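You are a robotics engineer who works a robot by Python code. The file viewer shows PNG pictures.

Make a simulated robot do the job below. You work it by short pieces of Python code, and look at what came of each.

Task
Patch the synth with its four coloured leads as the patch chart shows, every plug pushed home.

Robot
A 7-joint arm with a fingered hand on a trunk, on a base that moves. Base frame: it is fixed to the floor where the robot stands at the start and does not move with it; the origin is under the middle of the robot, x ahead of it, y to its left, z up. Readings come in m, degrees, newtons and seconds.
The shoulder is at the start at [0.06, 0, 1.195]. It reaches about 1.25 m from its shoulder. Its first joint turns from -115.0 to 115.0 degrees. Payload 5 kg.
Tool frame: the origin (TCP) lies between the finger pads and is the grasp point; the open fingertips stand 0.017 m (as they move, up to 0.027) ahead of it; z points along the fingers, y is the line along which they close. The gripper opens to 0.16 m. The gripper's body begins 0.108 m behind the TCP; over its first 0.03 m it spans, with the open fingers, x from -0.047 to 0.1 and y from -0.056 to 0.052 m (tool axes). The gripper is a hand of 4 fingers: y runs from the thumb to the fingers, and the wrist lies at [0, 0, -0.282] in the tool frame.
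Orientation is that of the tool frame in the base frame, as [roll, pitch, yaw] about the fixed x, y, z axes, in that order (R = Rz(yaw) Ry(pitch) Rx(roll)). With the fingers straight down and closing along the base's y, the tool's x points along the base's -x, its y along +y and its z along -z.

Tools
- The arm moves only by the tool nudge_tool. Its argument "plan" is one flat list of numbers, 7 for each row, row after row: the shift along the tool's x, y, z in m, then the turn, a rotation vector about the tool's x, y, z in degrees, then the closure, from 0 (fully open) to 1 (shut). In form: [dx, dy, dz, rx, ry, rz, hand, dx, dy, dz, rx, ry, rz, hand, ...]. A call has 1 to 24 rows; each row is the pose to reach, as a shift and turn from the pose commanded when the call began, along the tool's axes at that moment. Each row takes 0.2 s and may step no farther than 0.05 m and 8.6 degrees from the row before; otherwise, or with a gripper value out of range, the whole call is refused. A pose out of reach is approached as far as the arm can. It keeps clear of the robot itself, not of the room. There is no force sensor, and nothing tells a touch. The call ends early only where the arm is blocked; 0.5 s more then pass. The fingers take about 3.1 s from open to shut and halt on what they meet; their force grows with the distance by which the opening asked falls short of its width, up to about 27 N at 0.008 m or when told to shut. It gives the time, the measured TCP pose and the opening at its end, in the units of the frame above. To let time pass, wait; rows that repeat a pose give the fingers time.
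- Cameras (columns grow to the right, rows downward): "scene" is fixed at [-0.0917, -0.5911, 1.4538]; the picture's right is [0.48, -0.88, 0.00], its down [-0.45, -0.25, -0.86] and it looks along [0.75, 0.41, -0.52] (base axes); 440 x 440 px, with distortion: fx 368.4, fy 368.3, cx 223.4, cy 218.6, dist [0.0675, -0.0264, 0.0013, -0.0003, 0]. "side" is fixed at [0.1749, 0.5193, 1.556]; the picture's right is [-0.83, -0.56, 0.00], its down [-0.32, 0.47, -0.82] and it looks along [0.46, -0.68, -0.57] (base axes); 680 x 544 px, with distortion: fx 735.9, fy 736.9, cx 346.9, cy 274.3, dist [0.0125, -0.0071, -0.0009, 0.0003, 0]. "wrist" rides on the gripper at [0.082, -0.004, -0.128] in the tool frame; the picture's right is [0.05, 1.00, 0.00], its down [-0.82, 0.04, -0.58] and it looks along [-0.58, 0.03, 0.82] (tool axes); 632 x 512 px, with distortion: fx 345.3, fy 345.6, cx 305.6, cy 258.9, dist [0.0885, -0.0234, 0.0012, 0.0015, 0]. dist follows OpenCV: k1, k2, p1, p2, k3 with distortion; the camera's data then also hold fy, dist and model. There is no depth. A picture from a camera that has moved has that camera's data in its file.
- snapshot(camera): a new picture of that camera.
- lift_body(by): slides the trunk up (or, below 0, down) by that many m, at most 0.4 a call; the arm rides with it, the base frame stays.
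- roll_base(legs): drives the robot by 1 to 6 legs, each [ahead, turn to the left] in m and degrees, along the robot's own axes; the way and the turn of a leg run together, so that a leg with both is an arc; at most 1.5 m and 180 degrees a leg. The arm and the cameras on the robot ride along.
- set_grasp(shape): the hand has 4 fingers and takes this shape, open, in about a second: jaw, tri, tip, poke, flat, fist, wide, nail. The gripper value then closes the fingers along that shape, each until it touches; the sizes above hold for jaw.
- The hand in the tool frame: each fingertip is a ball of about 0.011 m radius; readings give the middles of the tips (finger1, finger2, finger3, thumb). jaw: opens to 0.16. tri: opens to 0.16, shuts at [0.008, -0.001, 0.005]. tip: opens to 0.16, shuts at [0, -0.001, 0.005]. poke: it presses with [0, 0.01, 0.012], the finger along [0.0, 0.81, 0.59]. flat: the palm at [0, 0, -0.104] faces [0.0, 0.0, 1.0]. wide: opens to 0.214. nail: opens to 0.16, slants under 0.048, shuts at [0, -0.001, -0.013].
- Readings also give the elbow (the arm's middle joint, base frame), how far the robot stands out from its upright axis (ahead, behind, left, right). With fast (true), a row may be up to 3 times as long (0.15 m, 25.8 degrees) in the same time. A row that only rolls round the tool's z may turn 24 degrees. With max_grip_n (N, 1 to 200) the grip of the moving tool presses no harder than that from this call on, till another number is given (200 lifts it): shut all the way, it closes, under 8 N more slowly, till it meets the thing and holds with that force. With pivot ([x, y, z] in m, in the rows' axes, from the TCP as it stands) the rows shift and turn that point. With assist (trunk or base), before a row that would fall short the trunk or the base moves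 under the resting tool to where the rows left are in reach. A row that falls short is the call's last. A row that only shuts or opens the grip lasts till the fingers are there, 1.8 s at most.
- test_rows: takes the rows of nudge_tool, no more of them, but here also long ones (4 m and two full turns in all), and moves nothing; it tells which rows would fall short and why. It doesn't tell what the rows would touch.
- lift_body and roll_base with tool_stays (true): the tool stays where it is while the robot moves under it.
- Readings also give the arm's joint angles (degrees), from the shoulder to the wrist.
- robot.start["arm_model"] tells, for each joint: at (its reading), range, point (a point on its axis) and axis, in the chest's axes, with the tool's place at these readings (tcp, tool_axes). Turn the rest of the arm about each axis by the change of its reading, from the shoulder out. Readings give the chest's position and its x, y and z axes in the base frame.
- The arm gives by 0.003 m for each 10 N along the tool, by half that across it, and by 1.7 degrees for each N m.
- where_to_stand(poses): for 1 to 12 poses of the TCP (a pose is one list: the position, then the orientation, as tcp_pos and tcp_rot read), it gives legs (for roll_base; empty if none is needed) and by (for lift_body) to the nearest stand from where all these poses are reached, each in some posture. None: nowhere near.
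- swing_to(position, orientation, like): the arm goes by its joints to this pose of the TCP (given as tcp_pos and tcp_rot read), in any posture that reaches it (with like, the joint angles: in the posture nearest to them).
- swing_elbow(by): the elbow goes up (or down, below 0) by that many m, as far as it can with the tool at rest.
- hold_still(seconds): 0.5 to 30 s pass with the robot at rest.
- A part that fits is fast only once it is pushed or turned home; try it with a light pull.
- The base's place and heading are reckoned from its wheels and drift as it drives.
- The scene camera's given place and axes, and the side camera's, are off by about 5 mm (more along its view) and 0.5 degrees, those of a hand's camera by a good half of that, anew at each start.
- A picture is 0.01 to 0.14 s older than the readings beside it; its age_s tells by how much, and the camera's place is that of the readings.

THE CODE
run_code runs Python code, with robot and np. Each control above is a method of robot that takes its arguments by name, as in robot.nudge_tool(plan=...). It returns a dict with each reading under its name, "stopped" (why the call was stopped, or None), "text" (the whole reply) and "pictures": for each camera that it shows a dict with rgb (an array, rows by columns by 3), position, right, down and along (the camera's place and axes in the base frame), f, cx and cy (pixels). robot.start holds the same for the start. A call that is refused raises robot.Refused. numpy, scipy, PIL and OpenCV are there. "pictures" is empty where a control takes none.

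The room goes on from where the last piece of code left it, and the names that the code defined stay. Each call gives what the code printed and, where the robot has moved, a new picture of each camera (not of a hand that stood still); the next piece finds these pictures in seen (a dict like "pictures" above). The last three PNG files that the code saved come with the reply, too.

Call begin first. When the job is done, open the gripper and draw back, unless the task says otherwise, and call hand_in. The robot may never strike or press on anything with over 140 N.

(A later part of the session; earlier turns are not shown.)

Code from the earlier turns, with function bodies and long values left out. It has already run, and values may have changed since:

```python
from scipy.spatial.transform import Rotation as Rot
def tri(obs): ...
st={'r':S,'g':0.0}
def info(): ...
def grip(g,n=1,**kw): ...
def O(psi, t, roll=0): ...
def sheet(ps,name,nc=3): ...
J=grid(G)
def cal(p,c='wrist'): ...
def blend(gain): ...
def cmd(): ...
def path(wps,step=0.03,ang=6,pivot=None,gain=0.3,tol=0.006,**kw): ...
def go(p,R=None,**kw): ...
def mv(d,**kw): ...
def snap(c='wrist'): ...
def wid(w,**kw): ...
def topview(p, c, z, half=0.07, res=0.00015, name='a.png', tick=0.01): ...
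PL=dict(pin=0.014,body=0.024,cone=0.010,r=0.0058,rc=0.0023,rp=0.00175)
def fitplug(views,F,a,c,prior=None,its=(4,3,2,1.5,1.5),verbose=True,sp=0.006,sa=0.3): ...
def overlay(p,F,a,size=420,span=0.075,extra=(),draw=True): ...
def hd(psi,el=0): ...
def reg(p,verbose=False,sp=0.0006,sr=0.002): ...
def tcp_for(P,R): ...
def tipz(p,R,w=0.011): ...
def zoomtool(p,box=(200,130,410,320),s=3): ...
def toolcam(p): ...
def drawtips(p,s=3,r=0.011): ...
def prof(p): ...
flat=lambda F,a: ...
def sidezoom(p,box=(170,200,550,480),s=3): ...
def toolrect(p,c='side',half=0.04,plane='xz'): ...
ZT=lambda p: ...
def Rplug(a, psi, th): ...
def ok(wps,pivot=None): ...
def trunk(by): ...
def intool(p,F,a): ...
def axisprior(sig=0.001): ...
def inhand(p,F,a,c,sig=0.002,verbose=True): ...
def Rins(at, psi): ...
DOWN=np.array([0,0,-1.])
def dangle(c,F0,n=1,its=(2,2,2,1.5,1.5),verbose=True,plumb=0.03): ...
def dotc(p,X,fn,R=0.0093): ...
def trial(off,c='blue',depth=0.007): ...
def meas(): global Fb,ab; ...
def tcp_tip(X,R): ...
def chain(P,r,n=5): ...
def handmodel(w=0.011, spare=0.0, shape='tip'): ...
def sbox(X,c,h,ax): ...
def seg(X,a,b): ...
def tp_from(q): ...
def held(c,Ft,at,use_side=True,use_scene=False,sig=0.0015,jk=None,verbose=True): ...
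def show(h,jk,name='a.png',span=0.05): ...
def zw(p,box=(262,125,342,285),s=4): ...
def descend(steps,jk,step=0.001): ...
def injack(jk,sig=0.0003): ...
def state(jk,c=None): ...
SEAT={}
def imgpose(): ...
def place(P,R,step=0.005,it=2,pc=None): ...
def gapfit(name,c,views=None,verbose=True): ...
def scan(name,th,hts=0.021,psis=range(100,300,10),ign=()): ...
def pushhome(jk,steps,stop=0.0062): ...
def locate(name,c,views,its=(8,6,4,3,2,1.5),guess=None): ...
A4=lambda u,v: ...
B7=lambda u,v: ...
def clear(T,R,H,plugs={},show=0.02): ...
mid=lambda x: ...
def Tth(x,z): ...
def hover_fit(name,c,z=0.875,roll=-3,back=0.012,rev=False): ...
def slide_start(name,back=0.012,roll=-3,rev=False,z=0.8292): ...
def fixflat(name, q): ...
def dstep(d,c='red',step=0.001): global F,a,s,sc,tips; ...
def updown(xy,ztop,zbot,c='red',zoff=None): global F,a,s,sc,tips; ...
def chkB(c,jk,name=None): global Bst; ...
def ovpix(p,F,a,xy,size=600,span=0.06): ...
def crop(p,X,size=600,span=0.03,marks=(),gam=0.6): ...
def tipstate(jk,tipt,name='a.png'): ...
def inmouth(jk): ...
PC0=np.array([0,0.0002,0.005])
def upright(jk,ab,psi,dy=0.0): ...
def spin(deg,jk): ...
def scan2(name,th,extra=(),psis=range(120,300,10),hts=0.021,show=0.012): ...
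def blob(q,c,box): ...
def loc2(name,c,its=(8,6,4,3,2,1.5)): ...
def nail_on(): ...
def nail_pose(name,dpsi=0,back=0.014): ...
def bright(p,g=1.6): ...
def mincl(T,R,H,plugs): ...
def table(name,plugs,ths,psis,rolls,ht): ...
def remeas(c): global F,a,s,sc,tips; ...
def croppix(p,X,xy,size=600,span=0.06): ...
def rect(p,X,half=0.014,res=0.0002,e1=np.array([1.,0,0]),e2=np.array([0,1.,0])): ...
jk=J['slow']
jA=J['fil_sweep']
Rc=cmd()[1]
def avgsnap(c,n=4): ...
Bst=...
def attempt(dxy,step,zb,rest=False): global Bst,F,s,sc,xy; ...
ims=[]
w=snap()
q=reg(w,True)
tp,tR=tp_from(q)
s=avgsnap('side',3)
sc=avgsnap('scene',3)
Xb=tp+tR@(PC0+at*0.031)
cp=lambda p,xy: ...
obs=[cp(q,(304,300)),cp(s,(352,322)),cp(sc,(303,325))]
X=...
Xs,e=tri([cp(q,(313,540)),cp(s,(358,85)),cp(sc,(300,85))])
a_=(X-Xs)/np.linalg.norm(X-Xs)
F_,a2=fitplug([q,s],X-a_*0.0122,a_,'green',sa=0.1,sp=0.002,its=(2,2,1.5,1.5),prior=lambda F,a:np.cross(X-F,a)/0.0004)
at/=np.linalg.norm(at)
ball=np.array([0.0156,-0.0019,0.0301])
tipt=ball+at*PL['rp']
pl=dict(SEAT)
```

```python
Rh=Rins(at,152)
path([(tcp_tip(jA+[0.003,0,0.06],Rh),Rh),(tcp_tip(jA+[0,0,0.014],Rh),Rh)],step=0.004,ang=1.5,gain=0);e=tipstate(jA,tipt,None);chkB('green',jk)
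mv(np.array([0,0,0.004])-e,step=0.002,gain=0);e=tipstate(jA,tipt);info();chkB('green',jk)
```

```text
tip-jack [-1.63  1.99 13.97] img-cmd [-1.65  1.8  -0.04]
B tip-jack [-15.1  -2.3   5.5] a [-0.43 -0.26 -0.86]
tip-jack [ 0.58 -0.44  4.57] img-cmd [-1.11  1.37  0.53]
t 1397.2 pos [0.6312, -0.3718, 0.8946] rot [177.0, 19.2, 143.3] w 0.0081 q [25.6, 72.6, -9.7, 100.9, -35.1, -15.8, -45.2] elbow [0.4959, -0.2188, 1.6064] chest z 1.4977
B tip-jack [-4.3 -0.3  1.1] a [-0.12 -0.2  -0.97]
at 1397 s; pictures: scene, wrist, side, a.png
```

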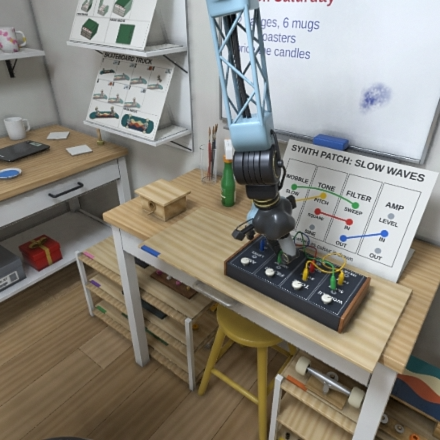

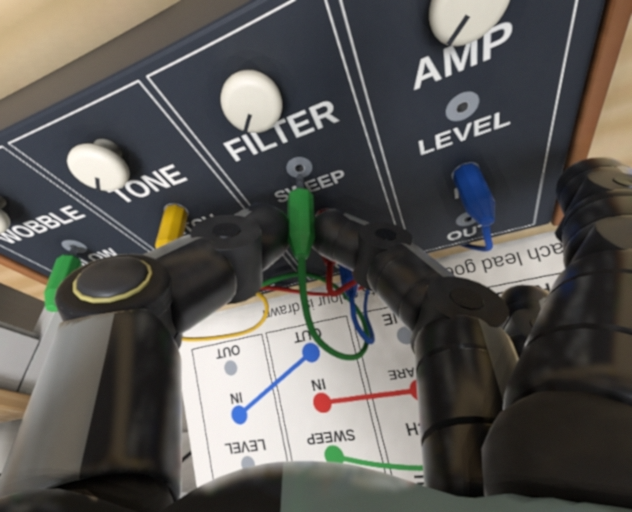

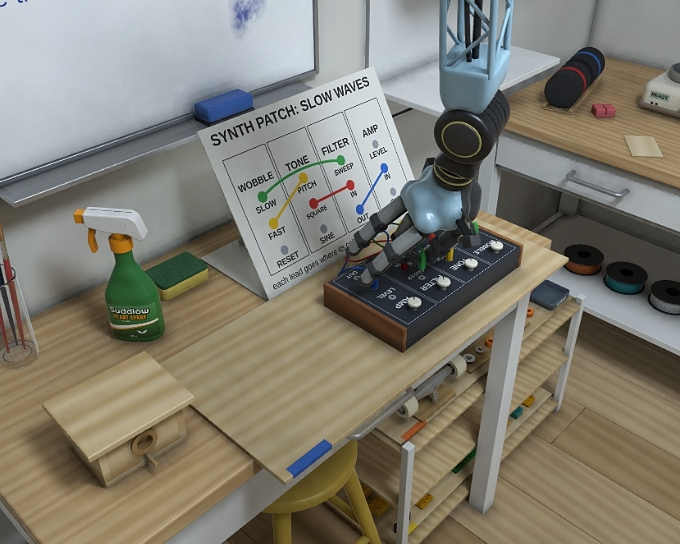

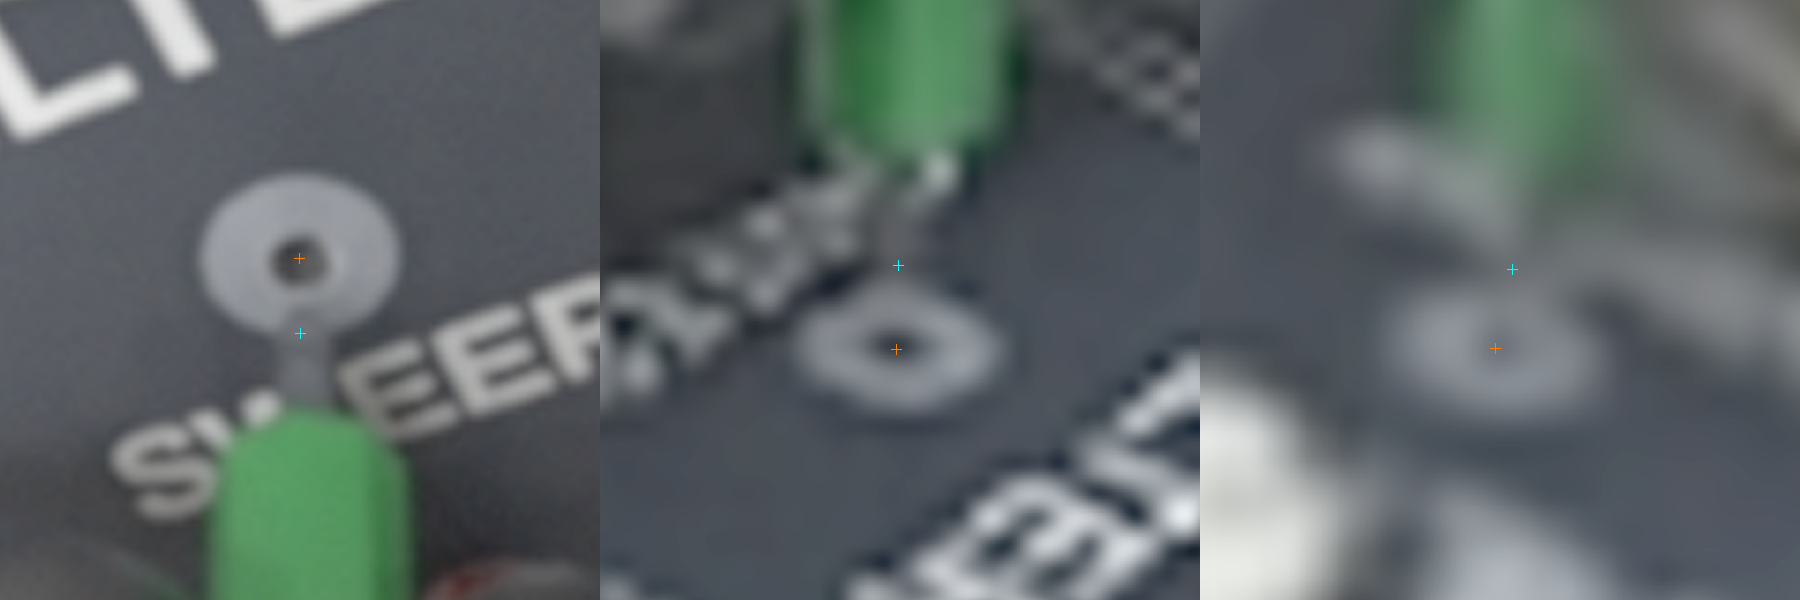

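```python
mv([-0.0004,0.0003,-0.0018],gain=0)
ims=descend([0.002,0.0015,0.0015,0.0015,0.0015,0.0013],jA)
ims=[(255*(i/255.)**0.6).astype(np.uint8) for i in ims]
sheet(ims,'a.png',6);tipstate(jA,tipt,None);sc=cal(snap('scene'),'scene');s=cal(snap('side'),'side');sheet([crop(sc,jk+[0,0,0.02],500,0.09,gam=0.7),crop(s,jA+[0,0,0.015],500,0.07,gam=0.7)],'b.png',2)
```

```text
cmd z 0.8896 img-cmd [-2.    1.03  0.37] rot [ 0.22  0.   -0.36] meas [-0.6 -0.4  0.7] sp1 [0.03, 0.1068, -0.0025] w 0.0081
cmd z 0.8881 img-cmd [-1.86  0.92  0.65] rot [ 0.24 -0.02 -0.36] meas [-1.7 -0.6  0.6] sp1 [0.03, 0.1068, -0.0025] w 0.0081
cmd z 0.8866 img-cmd [-2.15  1.63  0.61] rot [ 0.23 -0.07 -0.36] meas [-2.3  0.8  0.3] sp1 [0.03, 0.1068, -0.0025] w 0.0076
cmd z 0.8851 img-cmd [-2.14  1.47  1.19] rot [ 0.25 -0.06 -0.35] meas [-2.   1.8  1. ] sp1 [0.03, 0.1068, -0.0025] w 0.0076
cmd z 0.8836 img-cmd [-2.4   1.38  1.34] rot [ 0.3  -0.02 -0.3 ] meas [-1.1  0.8  2.1] sp1 [0.0299, 0.0967, 0.0028] w 0.007
cmd z 0.8823 img-cmd [-1.64  1.58  0.42] rot [ 0.25 -0.11 -0.37] meas [-1.2  1.6  1.1] sp1 [0.0301, 0.0958, 0.0041] w 0.0078
tip-jack [-0.32  0.07 -6.65] img-cmd [-1.64  1.58  0.42]
at 1403 s; pictures: scene, wrist, side, a.png, b.png
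```

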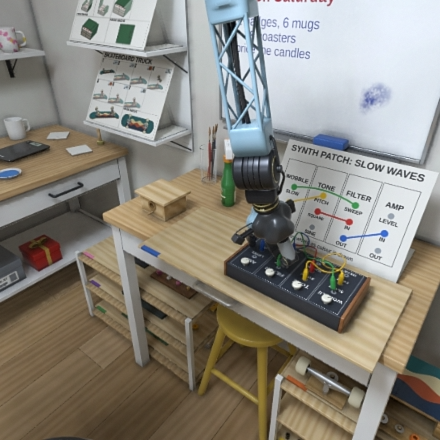

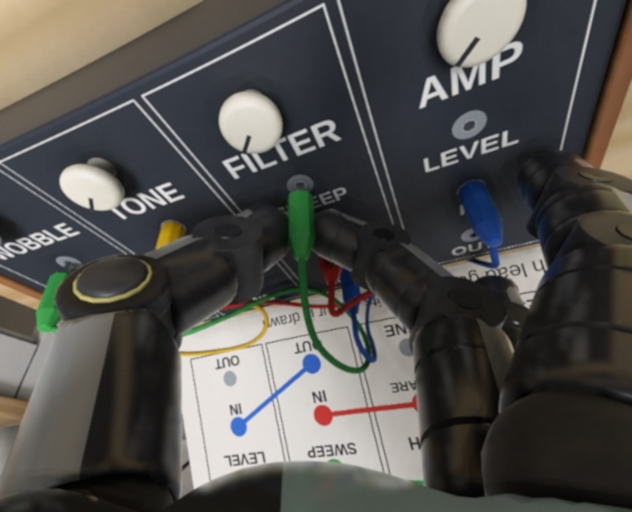

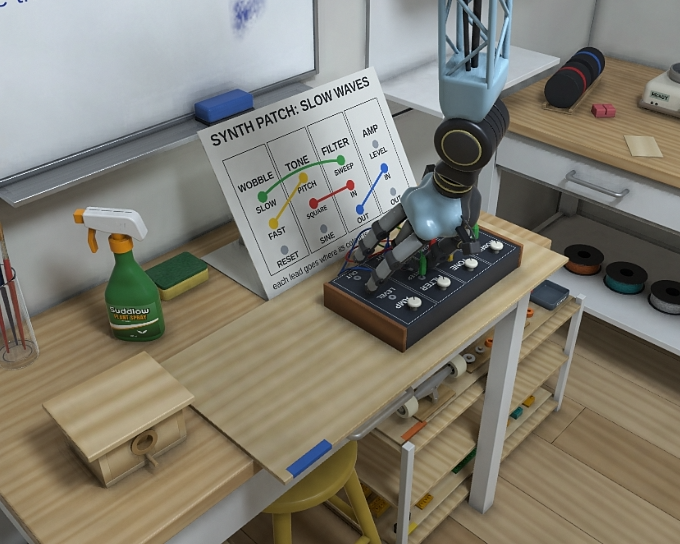

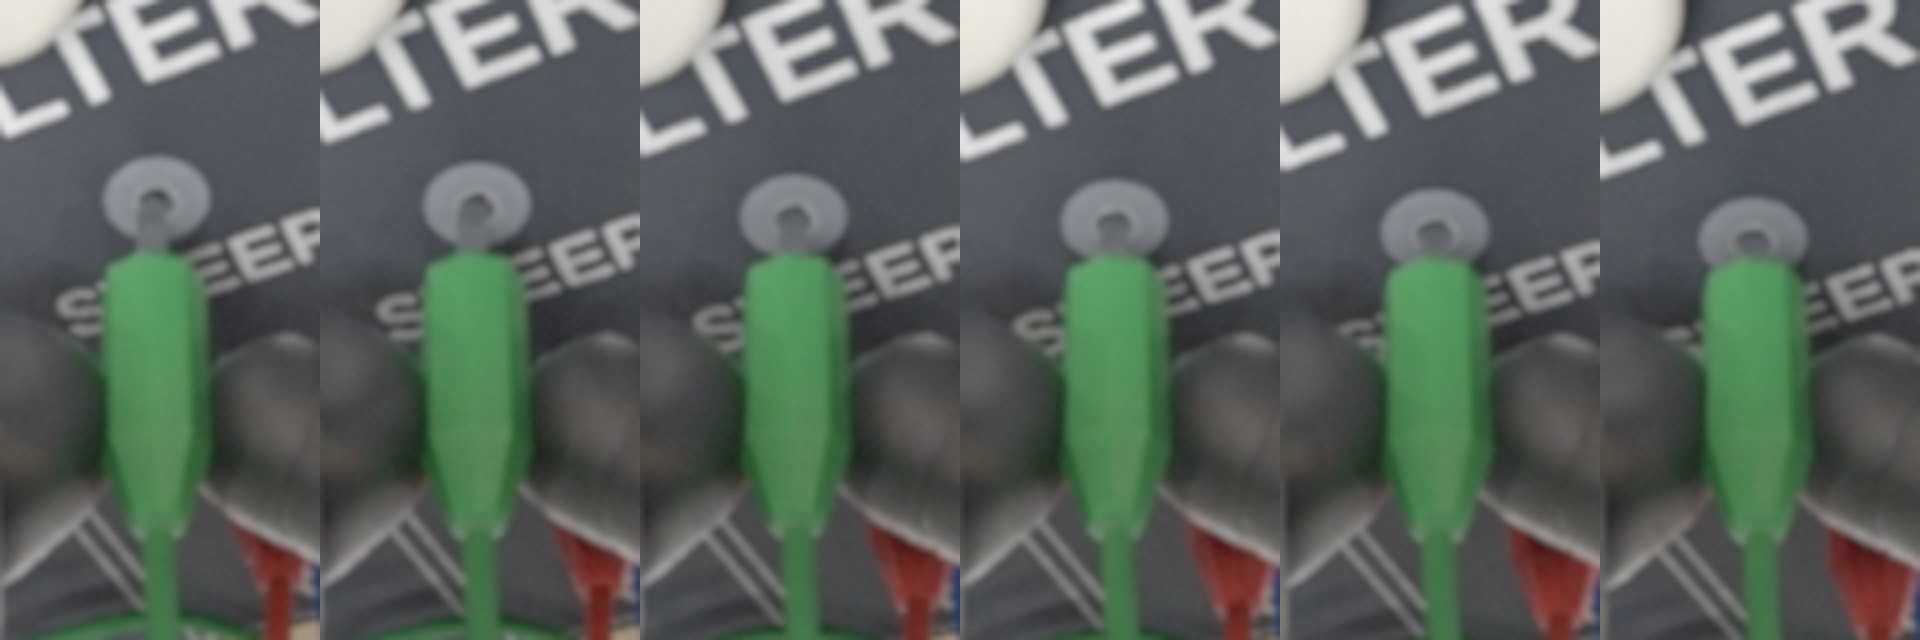

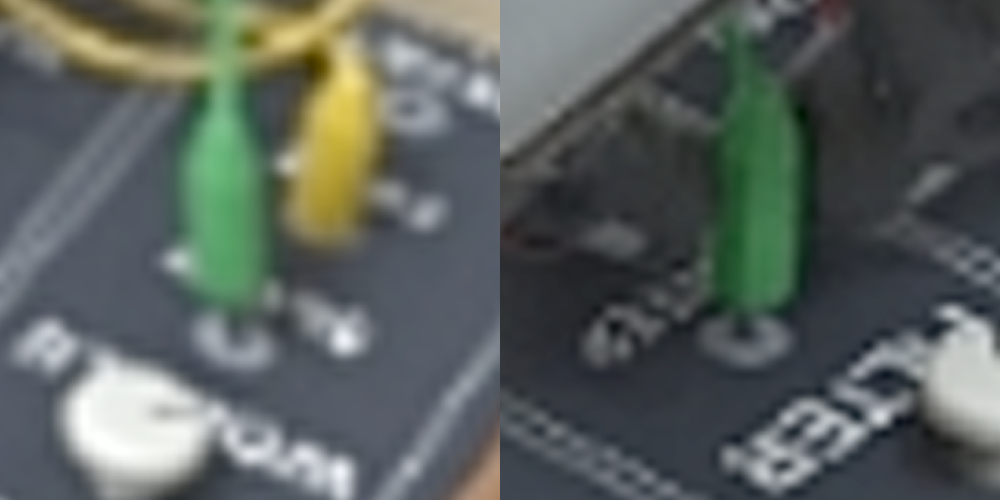

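```python
mv([0,0,0.0006],gain=0);wid(0.017)
w,q,tp,tR=imgpose()
F,a=fitplug([bright(q,1.2)],jA+[0,0,0.007],DOWN,'green',prior=lambda F,a:np.r_[(F-jA)[:2]/0.0002,a[:2]/0.02],sa=0.05);print((F-jA)*1000)
R=O(144,-16,-2)
print(clear(jA+[0,0,0.021]-R@PC0,R,handmodel(0.009,1),SEAT,0.016),'|',clear(jA+[0,0,0.029]-R@PC0,R,handmodel(0.018,0),SEAT,0.016))
w,q,tp,tR=place(jA+[0,0.0,0.0073+0.0215],R,pc=PC0,step=0.002,it=3)
s=cal(snap('side'),'side');sc=cal(snap('scene'),'scene')
F,a=fitplug([bright(q,1.2)],jA+[0,0,0.007],DOWN,'green',prior=lambda F,a:np.r_[(F-jA)[:2]/0.0002,a[:2]/0.02],sa=0.05);print((F-jA)*1000)
sheet([crop(p,jA+[0,0,0.02],600,0.06,[(jA,(255,128,0)),(tp+tR@PC0,(255,0,255)),(jA+[0,0,0.0073+0.033],(0,255,255))]) for p in(q,s,sc)],'a.png',3)
```

```text
green F [ 0.6276 -0.3685  0.8623] a [-0.0126  0.0207 -0.9997] psi 121.3 el -88.6 med 0.25 n [43] sd [0.35 0.19 0.48] [0.8 1.1]
[0.5013 0.0321 8.3236]
synth:4(sp1) amp_in:11(sp3) knobF:13(thumb) | synth:13(thumb)
place err [ 1.33 -0.87 -0.36]
place err [ 0.16 -0.36  0.23]
green F [ 0.6273 -0.3685  0.8628] a [-0.0013  0.0158 -0.9999] psi 94.6 el -89.1 med 0.21 n [43] sd [0.3  0.18 0.44] [0.6 0.8]
[0.1633 0.0585 8.7809]
at 1407 s; pictures: scene, wrist, side, a.png
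```

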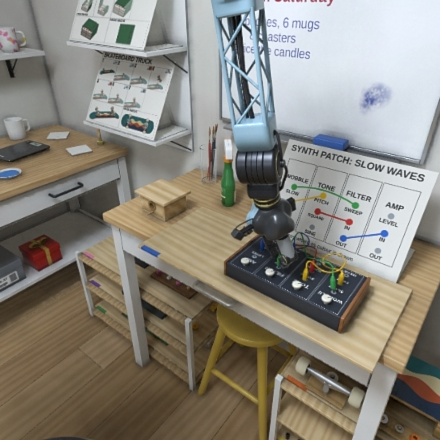

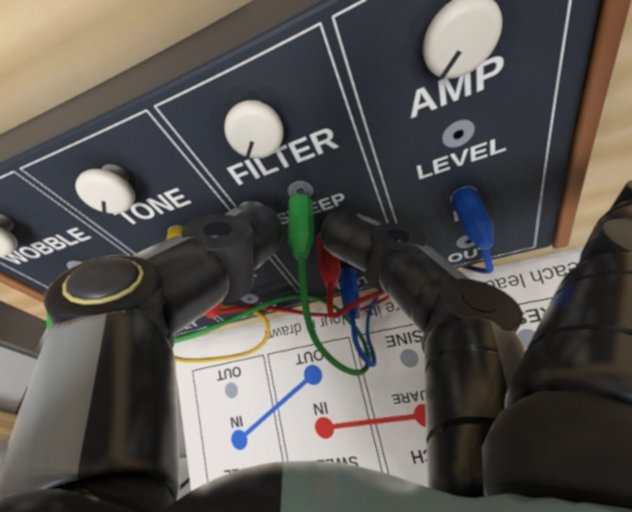

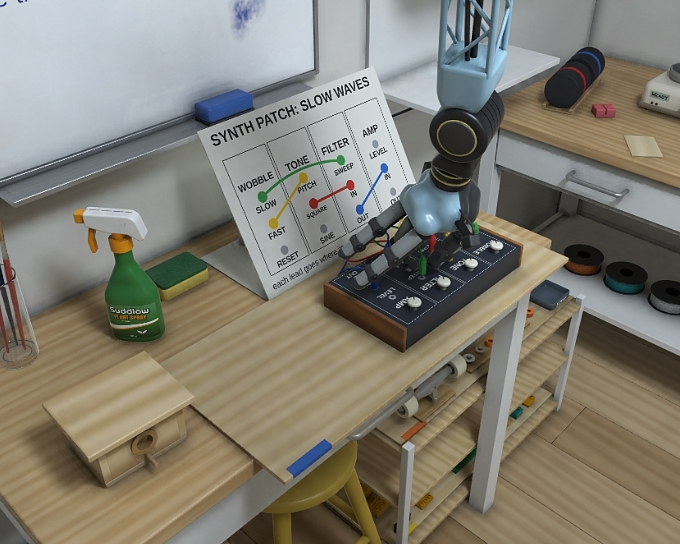

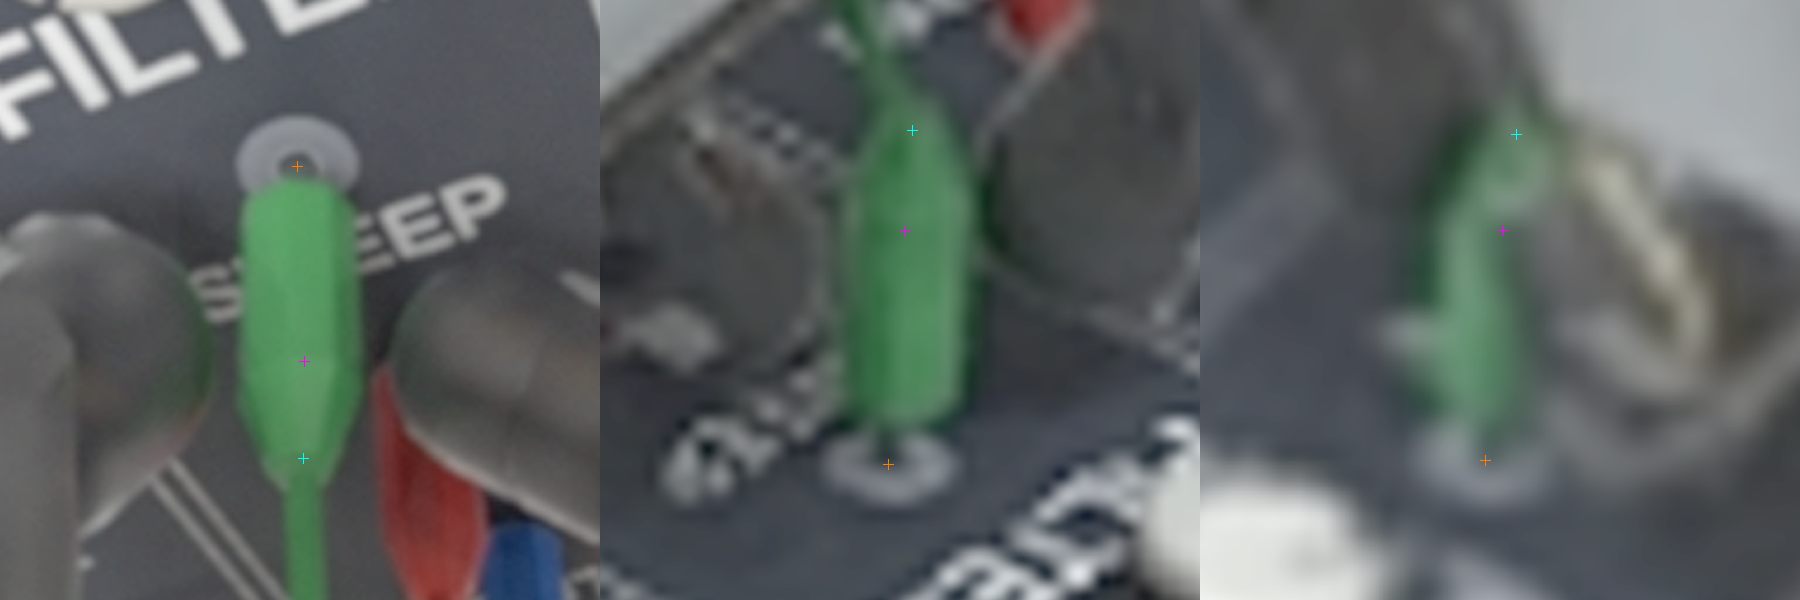

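```python
mv([0,0,0.0006],gain=0)
grip(1.0,3,max_grip_n=25);state(jA)
ims=pushhome(jA,[0.003,0.002,0.002,0.002,0.0015,0.0015,0.0012,0.0012,0.001,0.001,0.001],0.0068)
ims=[(255*(i/255.)**0.6).astype(np.uint8) for i in ims];sheet(ims,'a.png',6)
```

```text
pinch [ 0.39  0.89 30.1 ] img-cmd [-1.43  1.11  1.02] rot [ 0.02 -0.33 -0.03] w 0.0073 [0.0294, 0.1077, -0.0014]
pinch [ 0.95  0.68 28.95] img-cmd [-0.87  0.91  2.88] rot [-0.01 -0.35 -0.05] w 0.0074
pinch [ 0.66  0.72 27.  ] img-cmd [-1.16  0.94  2.93] rot [ 0.02 -0.19 -0.01] w 0.0074
pinch [ 0.    1.11 25.57] img-cmd [-1.82  1.32  3.5 ] rot [ 0.02 -0.27 -0.  ] w 0.0072
pinch [-0.09  0.63 23.94] img-cmd [-1.92  0.85  3.87] rot [ 0.01 -0.37 -0.01] w 0.0073
pinch [ 0.25  0.72 21.89] img-cmd [-1.58  0.94  3.31] rot [ 0.05 -0.43 -0.04] w 0.0073
pinch [ 0.06  0.84 20.51] img-cmd [-1.77  1.05  3.44] rot [ 0.03 -0.37 -0.03] w 0.0073
pinch [ 0.16  0.91 19.65] img-cmd [-1.67  1.13  3.78] rot [-0.   -0.39 -0.07] w 0.0073
pinch [ 0.03  0.8  19.48] img-cmd [-1.8   1.02  4.8 ] rot [-0.01 -0.44 -0.05] w 0.0074
pinch [ 0.02  0.76 19.43] img-cmd [-1.81  0.98  5.75] rot [-0.   -0.44 -0.06] w 0.0074
pinch [ 0.07  0.69 19.13] img-cmd [-1.76  0.92  6.45] rot [-0.05 -0.45 -0.08] w 0.0075
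pinch [ 0.05  0.58 18.87] img-cmd [-1.79  0.8   7.2 ] rot [-0.06 -0.49 -0.08] w 0.008
at 1418 s; pictures: scene, wrist, side, a.png
```

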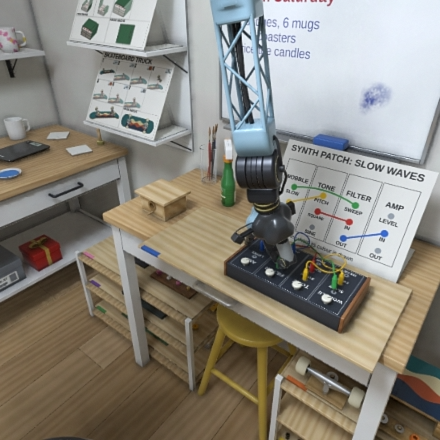

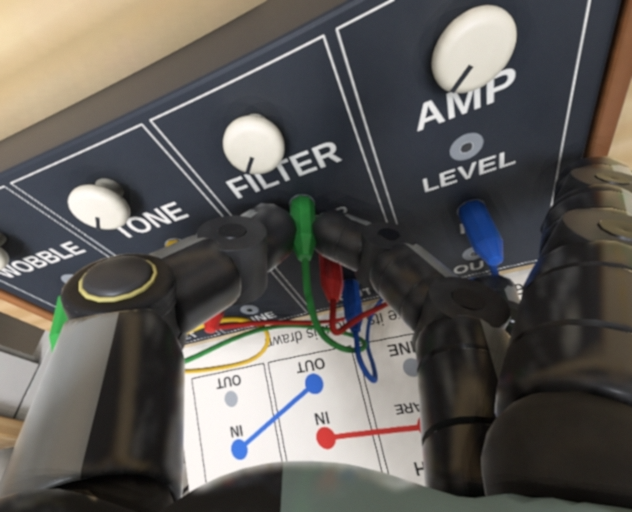

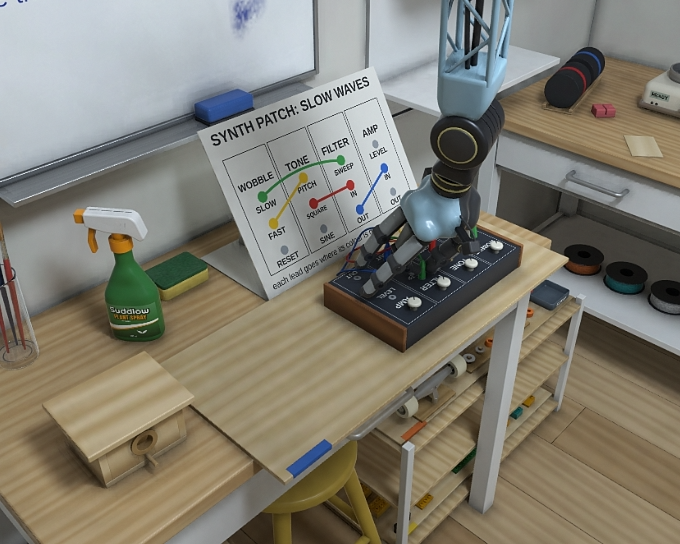

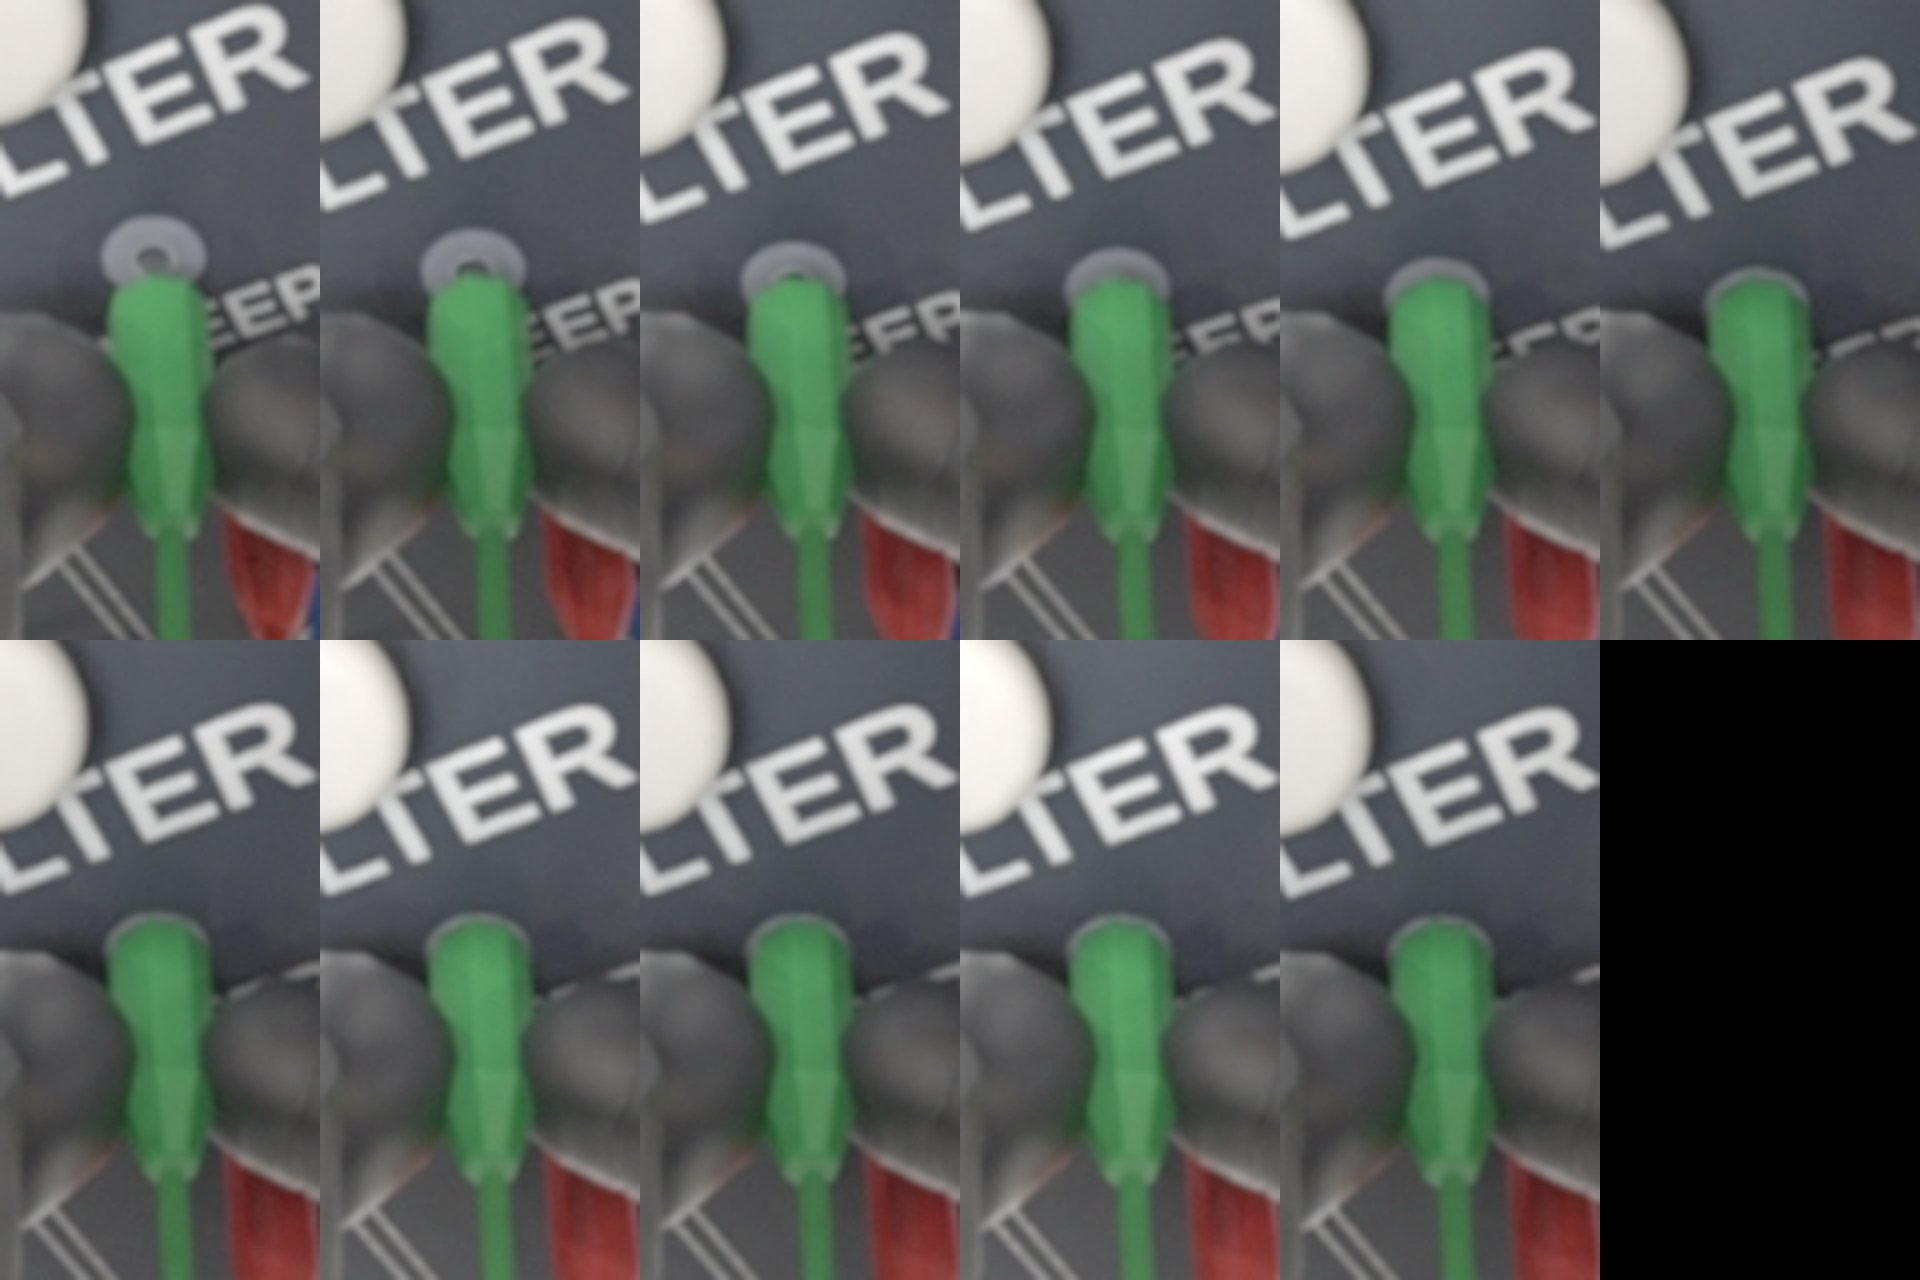

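```python
mv([0,0,0.0056],step=0.002,gain=0,tol=0.02);wid(0.018);blend(0.5)
w,q,tp,tR=imgpose();gapfit('fil_sweep','green',[q]);SEAT['fil_sweep']=(jA.copy(),DOWN)
v=[q]
go(cmd()[0]+[-0.014,0.010,0.02],step=0.005,gain=0);go(cmd()[0]+[-0.012,0.006,0.04],step=0.008,gain=0)
w,q,tp,tR=imgpose();gapfit('fil_sweep','green',[q]);v.append(q)
s=cal(snap('side'),'side');sc=cal(snap('scene'),'scene')
fitplug(v+[sc],jA+[0,0,0.001],DOWN,'green',sa=0.1,its=(2,2,1.5,1.5))
sheet([crop(p,jA+[0,0,0.012],490,0.05,[(jA,(255,128,0)),(jA+[0,0,0.033],(0,255,255))]) for p in v+[s,sc]],'a.png',4)
```

```text
fil_sweep gap 1.01 xy [0.01 0.5 ]
fil_sweep gap 1.42 xy [0.01 0.12]
green F [ 0.6272 -0.3682  0.8551] a [ 0.0053 -0.0072 -1.    ] psi -53.9 el -89.5 med 0.22 n [43, 43, 39] sd [0.23 0.16 0.29] [0.5 0.7]
at 1424 s; pictures: scene, wrist, side, a.png
```

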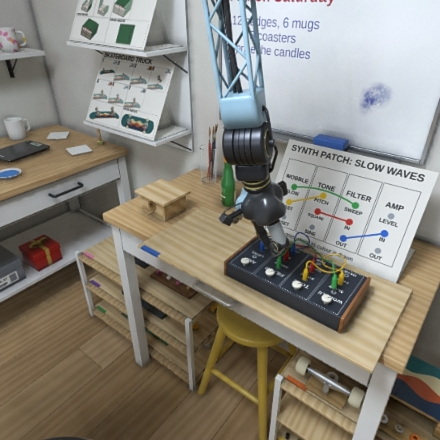

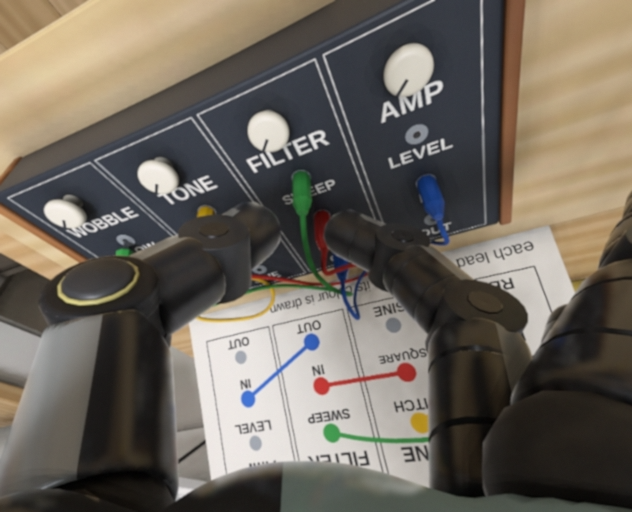

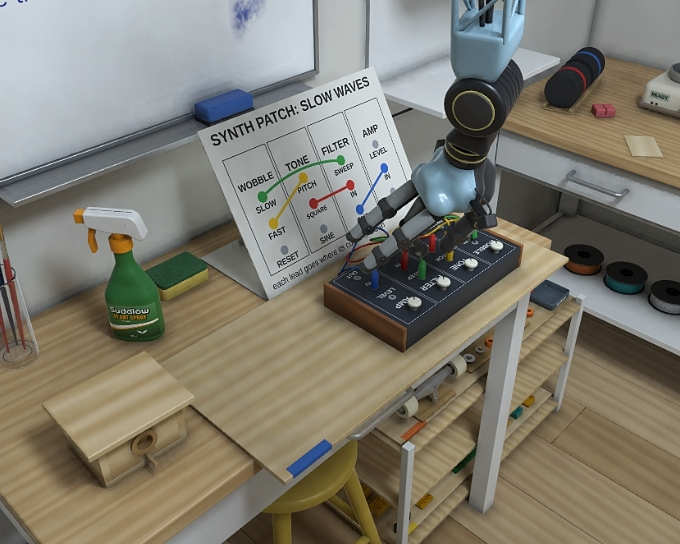

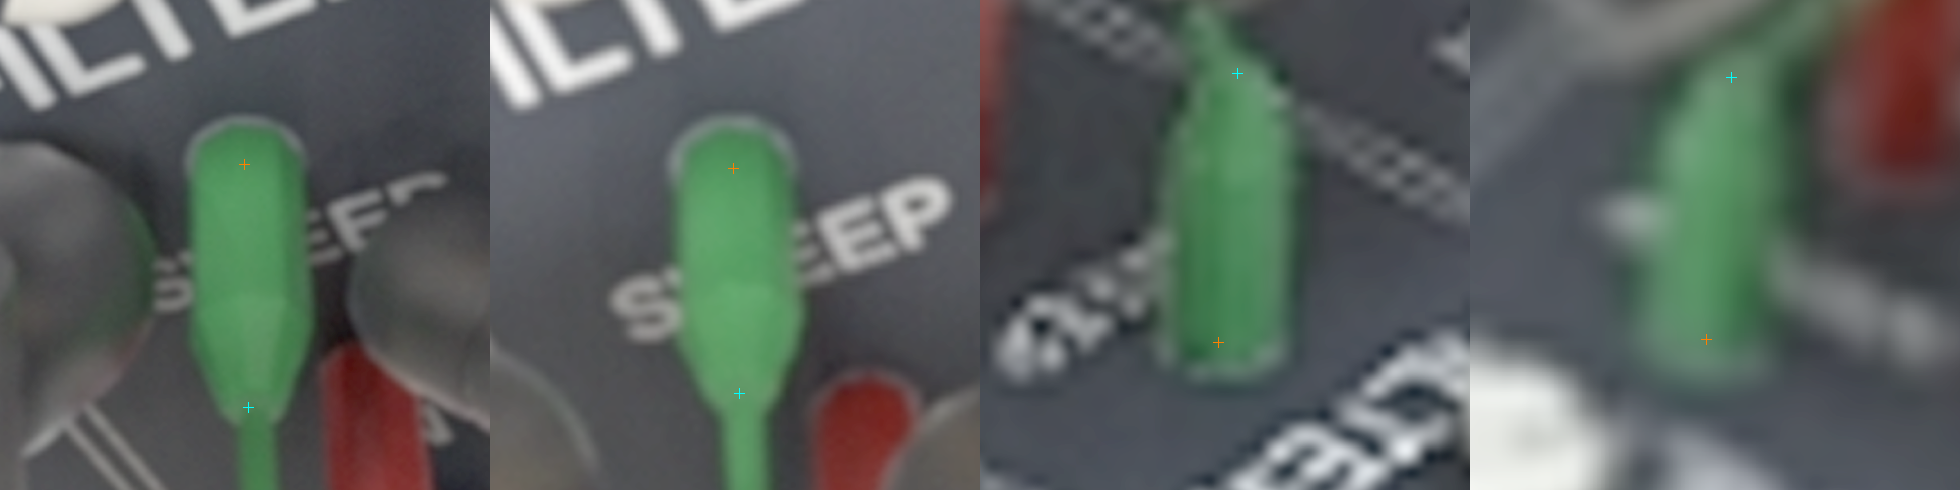

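```python
go(cmd()[0]+[-0.005,0,0.045],step=0.01)
R=O(160,-8);go(tcp_for(jk+[-0.01,0,0.11],R),R,step=0.012)
w=snap();q=reg(w,True);s=cal(snap('side'),'side');sc=cal(snap('scene'),'scene')
Fb,ab=fitplug([q,sc,s],jk+[0.001,0.002,0.012],[-0.1,-0.15,-0.98],'green',prior=inmouth(jk));print((Fb+ab*PL['pin']-jk)*1000)
for ps in(130,135,140,145,150,160,170,175):
    R=Rplug(ab,ps,16);T=Fb-ab*0.021-R@PC0;R2=O(ps,-16);T2=jk+[0,0,0.0205]-R2@PC0
    print(ps,clear(T,R,handmodel(0.02,0),SEAT,0.014),'|',clear(T,R,handmodel(0.009,1),SEAT,0.014),'|',clear(T2,R2,handmodel(0.009,1),SEAT,0.014))
sheet([overlay(q,Fb,ab,600,0.075,extra=[jk]),crop(s,jk+[0.01,0.02,0.03],600,0.2,gam=0.8),crop(sc,jk+[0.01,0.02,0.03],600,0.2,gam=0.8)],'a.png',3)
```

```text
reg 9 [ 0.8045 -0.4968 -0.818   0.4453 -0.214   0.635 ] 0.1
green F [ 0.6044 -0.5127  0.8672] a [-0.1612 -0.1111 -0.9807] psi -145.4 el -78.7 med 0.14 n [43, 43, 42] sd [0.15 0.12 0.25] [0.3 0.6]
[-0.2467  0.2144 -0.5101]
130 synth:9(sp1) fast:13(finger) fil_in:14(sp1) fil_out:14(sp1) | synth:-4(sp1) square:1(sp1) fast:13(finger) | square:-2(sp1) synth:0(sp1) knobW:9(thumb) fast:14(finger)
135 fil_in:7(sp1) synth:10(sp1) | synth:-3(sp1) square:4(sp1) | synth:0(sp1) square:3(sp1) knobW:11(thumb) pitch:11(sp1)
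140 fil_in:1(sp1) synth:11(sp1) | synth:-3(sp1) square:9(sp1) | synth:0(sp1) pitch:8(sp1) square:9(sp1) knobW:12(thumb)
145 fil_in:2(sp1) synth:12(sp1) fil_sweep:13(sp1) | synth:-2(sp1) pitch:13(sp1) square:14(sp3) | synth:0(sp1) pitch:6(sp1) square:9(sp3) knobW:14(thumb)
150 fil_sweep:4(sp1) fil_in:8(sp1) synth:13(sp1) | synth:-1(sp1) square:9(sp3) pitch:10(sp1) | synth:0(sp1) square:3(sp3) pitch:5(sp1)
160 fil_sweep:-2(sp1) fil_in:12(sp3) pitch:14(finger) | synth:2(sp1) square:3(sp3) pitch:10(sp1) | square:-4(sp3) synth:0(sp1) pitch:8(sp1) knobT:12(sp1)
170 fil_in:3(sp3) knobF:7(sp1) pitch:13(finger) | synth:5(sp1) knobT:6(sp1) square:7(sp3) | knobT:-1(sp1) synth:0(sp1) square:4(sp3)
175 knobF:7(sp1) fil_in:8(sp3) fil_sweep:11(sp3) pitch:13(finger) | knobT:-1(sp1) synth:6(sp1) square:11(sp3) | knobT:-8(sp1) synth:0(sp1) square:10(sp3) pitch:11(sp3)
at 1428 s; pictures: scene, wrist, side, a.png
```

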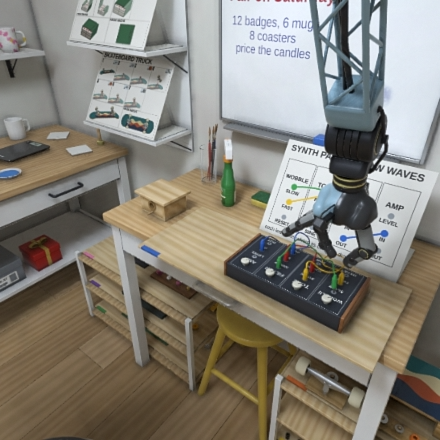

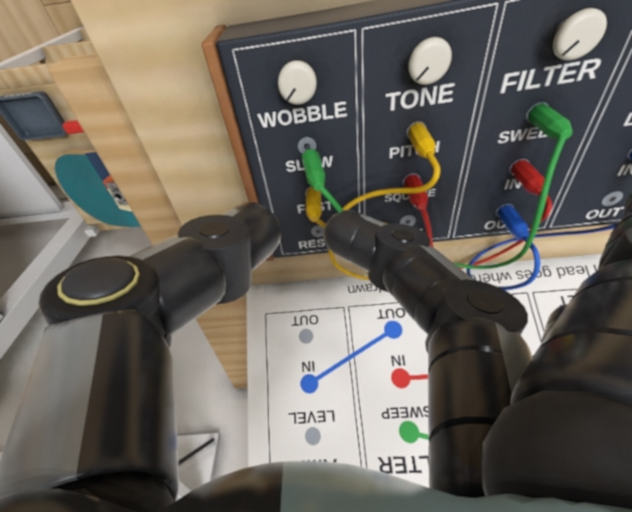

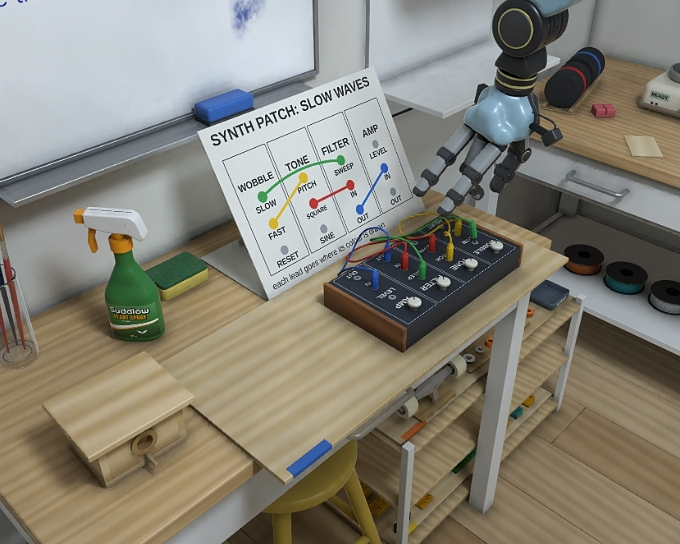

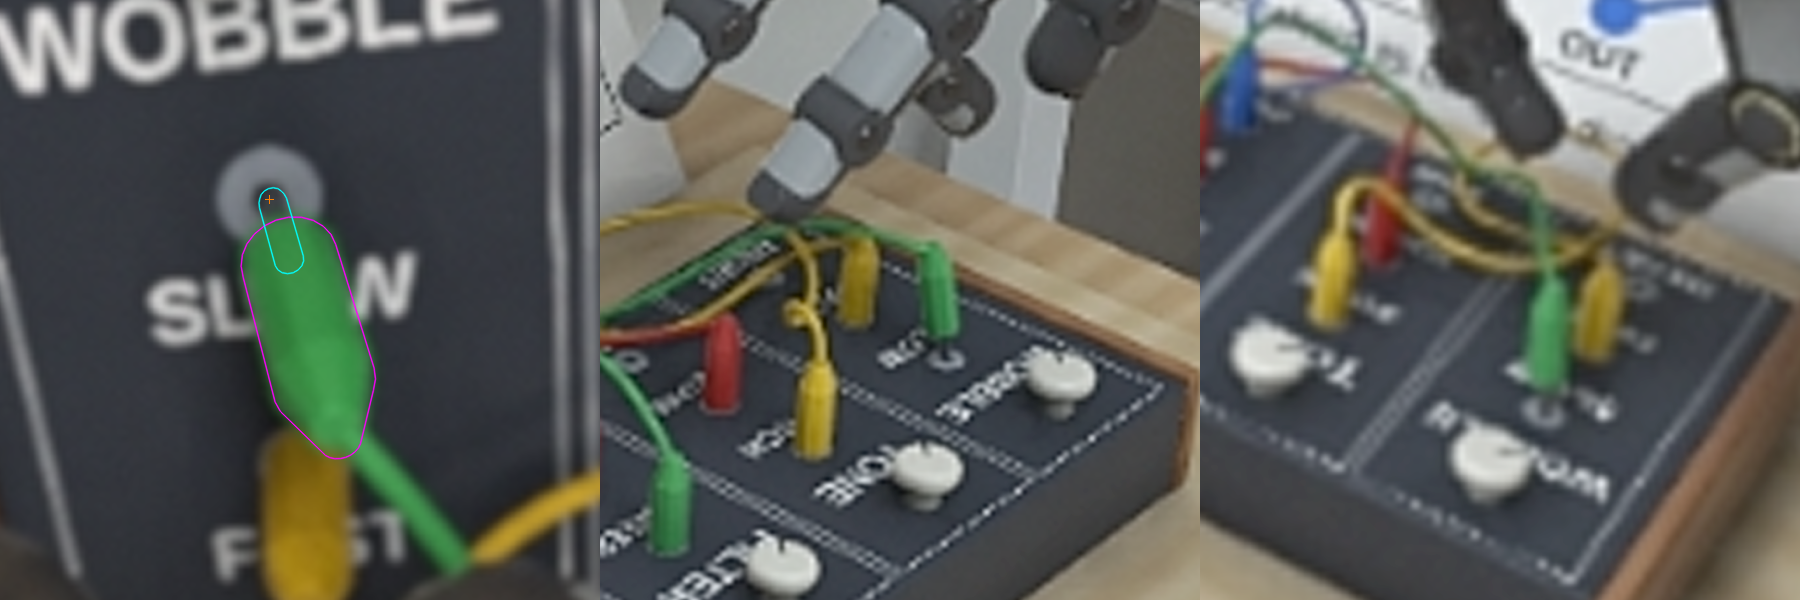

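```python
for ps in(5,10,15,20,25,30):
  for th in (8,16):
    R=Rplug(ab,ps,th);T=Fb-ab*0.021-R@PC0;R2=O(ps,-th);T2=jk+[0,0,0.019]-R2@PC0
    print(ps,th,clear(T,R,handmodel(0.02,0),SEAT,0.02),'|',clear(T,R,handmodel(0.009,1),SEAT,0.02),'|',clear(T2,R2,handmodel(0.009,1),SEAT,0.02))
R=Rplug(ab,15,13);P=Fb-ab*0.021;T=P-R@PC0
print(ok([([0.60,-0.51,1.0],O(160,-5)),([0.60,-0.51,1.0],O(90,-5)),(T+[0,0,0.11],R),(T,R),(jk+[0,0,0.02],O(15,-13))]))
qref=q
im,a_=rect(qref,np.array([0.60,-0.49,0.854]),0.075,0.0002,np.array([-1.,0,0]),np.array([0,-1.,0]))
topview(qref,(0.60,-0.49),0.854,0.08,0.0002,'a.png',0.01)
print(J['slow'][2])
```

```text
5 8 synth:16(thumb) fast:17(finger) pitch:17(thumb) | fast:15(finger) synth:17(thumb) | synth:4(thumb) knobW:18(thumb)
5 16 pitch:16(thumb) synth:16(thumb) fast:17(finger) | fast:15(finger) synth:17(thumb) | synth:4(thumb) knobW:19(thumb) pitch:19(thumb)
10 8 fast:15(finger) synth:17(thumb) pitch:18(thumb) | fast:14(finger) synth:17(thumb) | synth:4(thumb) knobW:17(thumb) fast:20(finger)
10 16 fast:15(finger) pitch:16(thumb) synth:17(thumb) | fast:13(finger) synth:17(thumb) pitch:20(thumb) | synth:4(thumb) knobW:17(thumb) fast:19(finger) pitch:19(thumb)
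15 8 fast:13(finger) synth:17(thumb) pitch:19(thumb) | fast:12(finger) synth:17(thumb) | synth:4(thumb) knobW:15(thumb) fast:18(finger)
15 16 fast:12(finger) pitch:17(thumb) synth:17(thumb) | fast:11(finger) synth:18(thumb) | synth:4(thumb) knobW:16(thumb) fast:16(finger)
20 8 fast:11(finger) synth:17(thumb) | fast:10(finger) synth:18(thumb) | synth:4(thumb) knobW:14(thumb) fast:15(finger)
20 16 fast:10(finger) synth:18(thumb) pitch:18(thumb) | fast:9(finger) synth:17(sp1) | synth:4(thumb) fast:14(finger) knobW:14(thumb)
25 8 fast:8(finger) synth:18(thumb) | fast:8(finger) synth:16(sp1) | synth:4(thumb) knobW:12(thumb) fast:13(finger)
25 16 fast:8(finger) synth:18(thumb) pitch:20(thumb) knobW:20(thumb) | fast:7(finger) synth:13(sp1) knobW:20(thumb) | synth:3(sp1) fast:11(finger) knobW:13(thumb)
30 8 fast:6(finger) synth:18(thumb) knobW:19(thumb) | fast:6(finger) synth:13(sp1) knobW:19(thumb) | synth:3(sp1) fast:10(finger) knobW:11(thumb)
30 16 fast:5(finger) knobW:18(thumb) synth:18(thumb) | fast:5(finger) synth:10(sp1) knobW:18(thumb) | synth:-0(sp1) fast:9(finger) knobW:11(thumb)
True
0.8539855852585262
at 1428 s; pictures: scene, wrist, side, a.png
```

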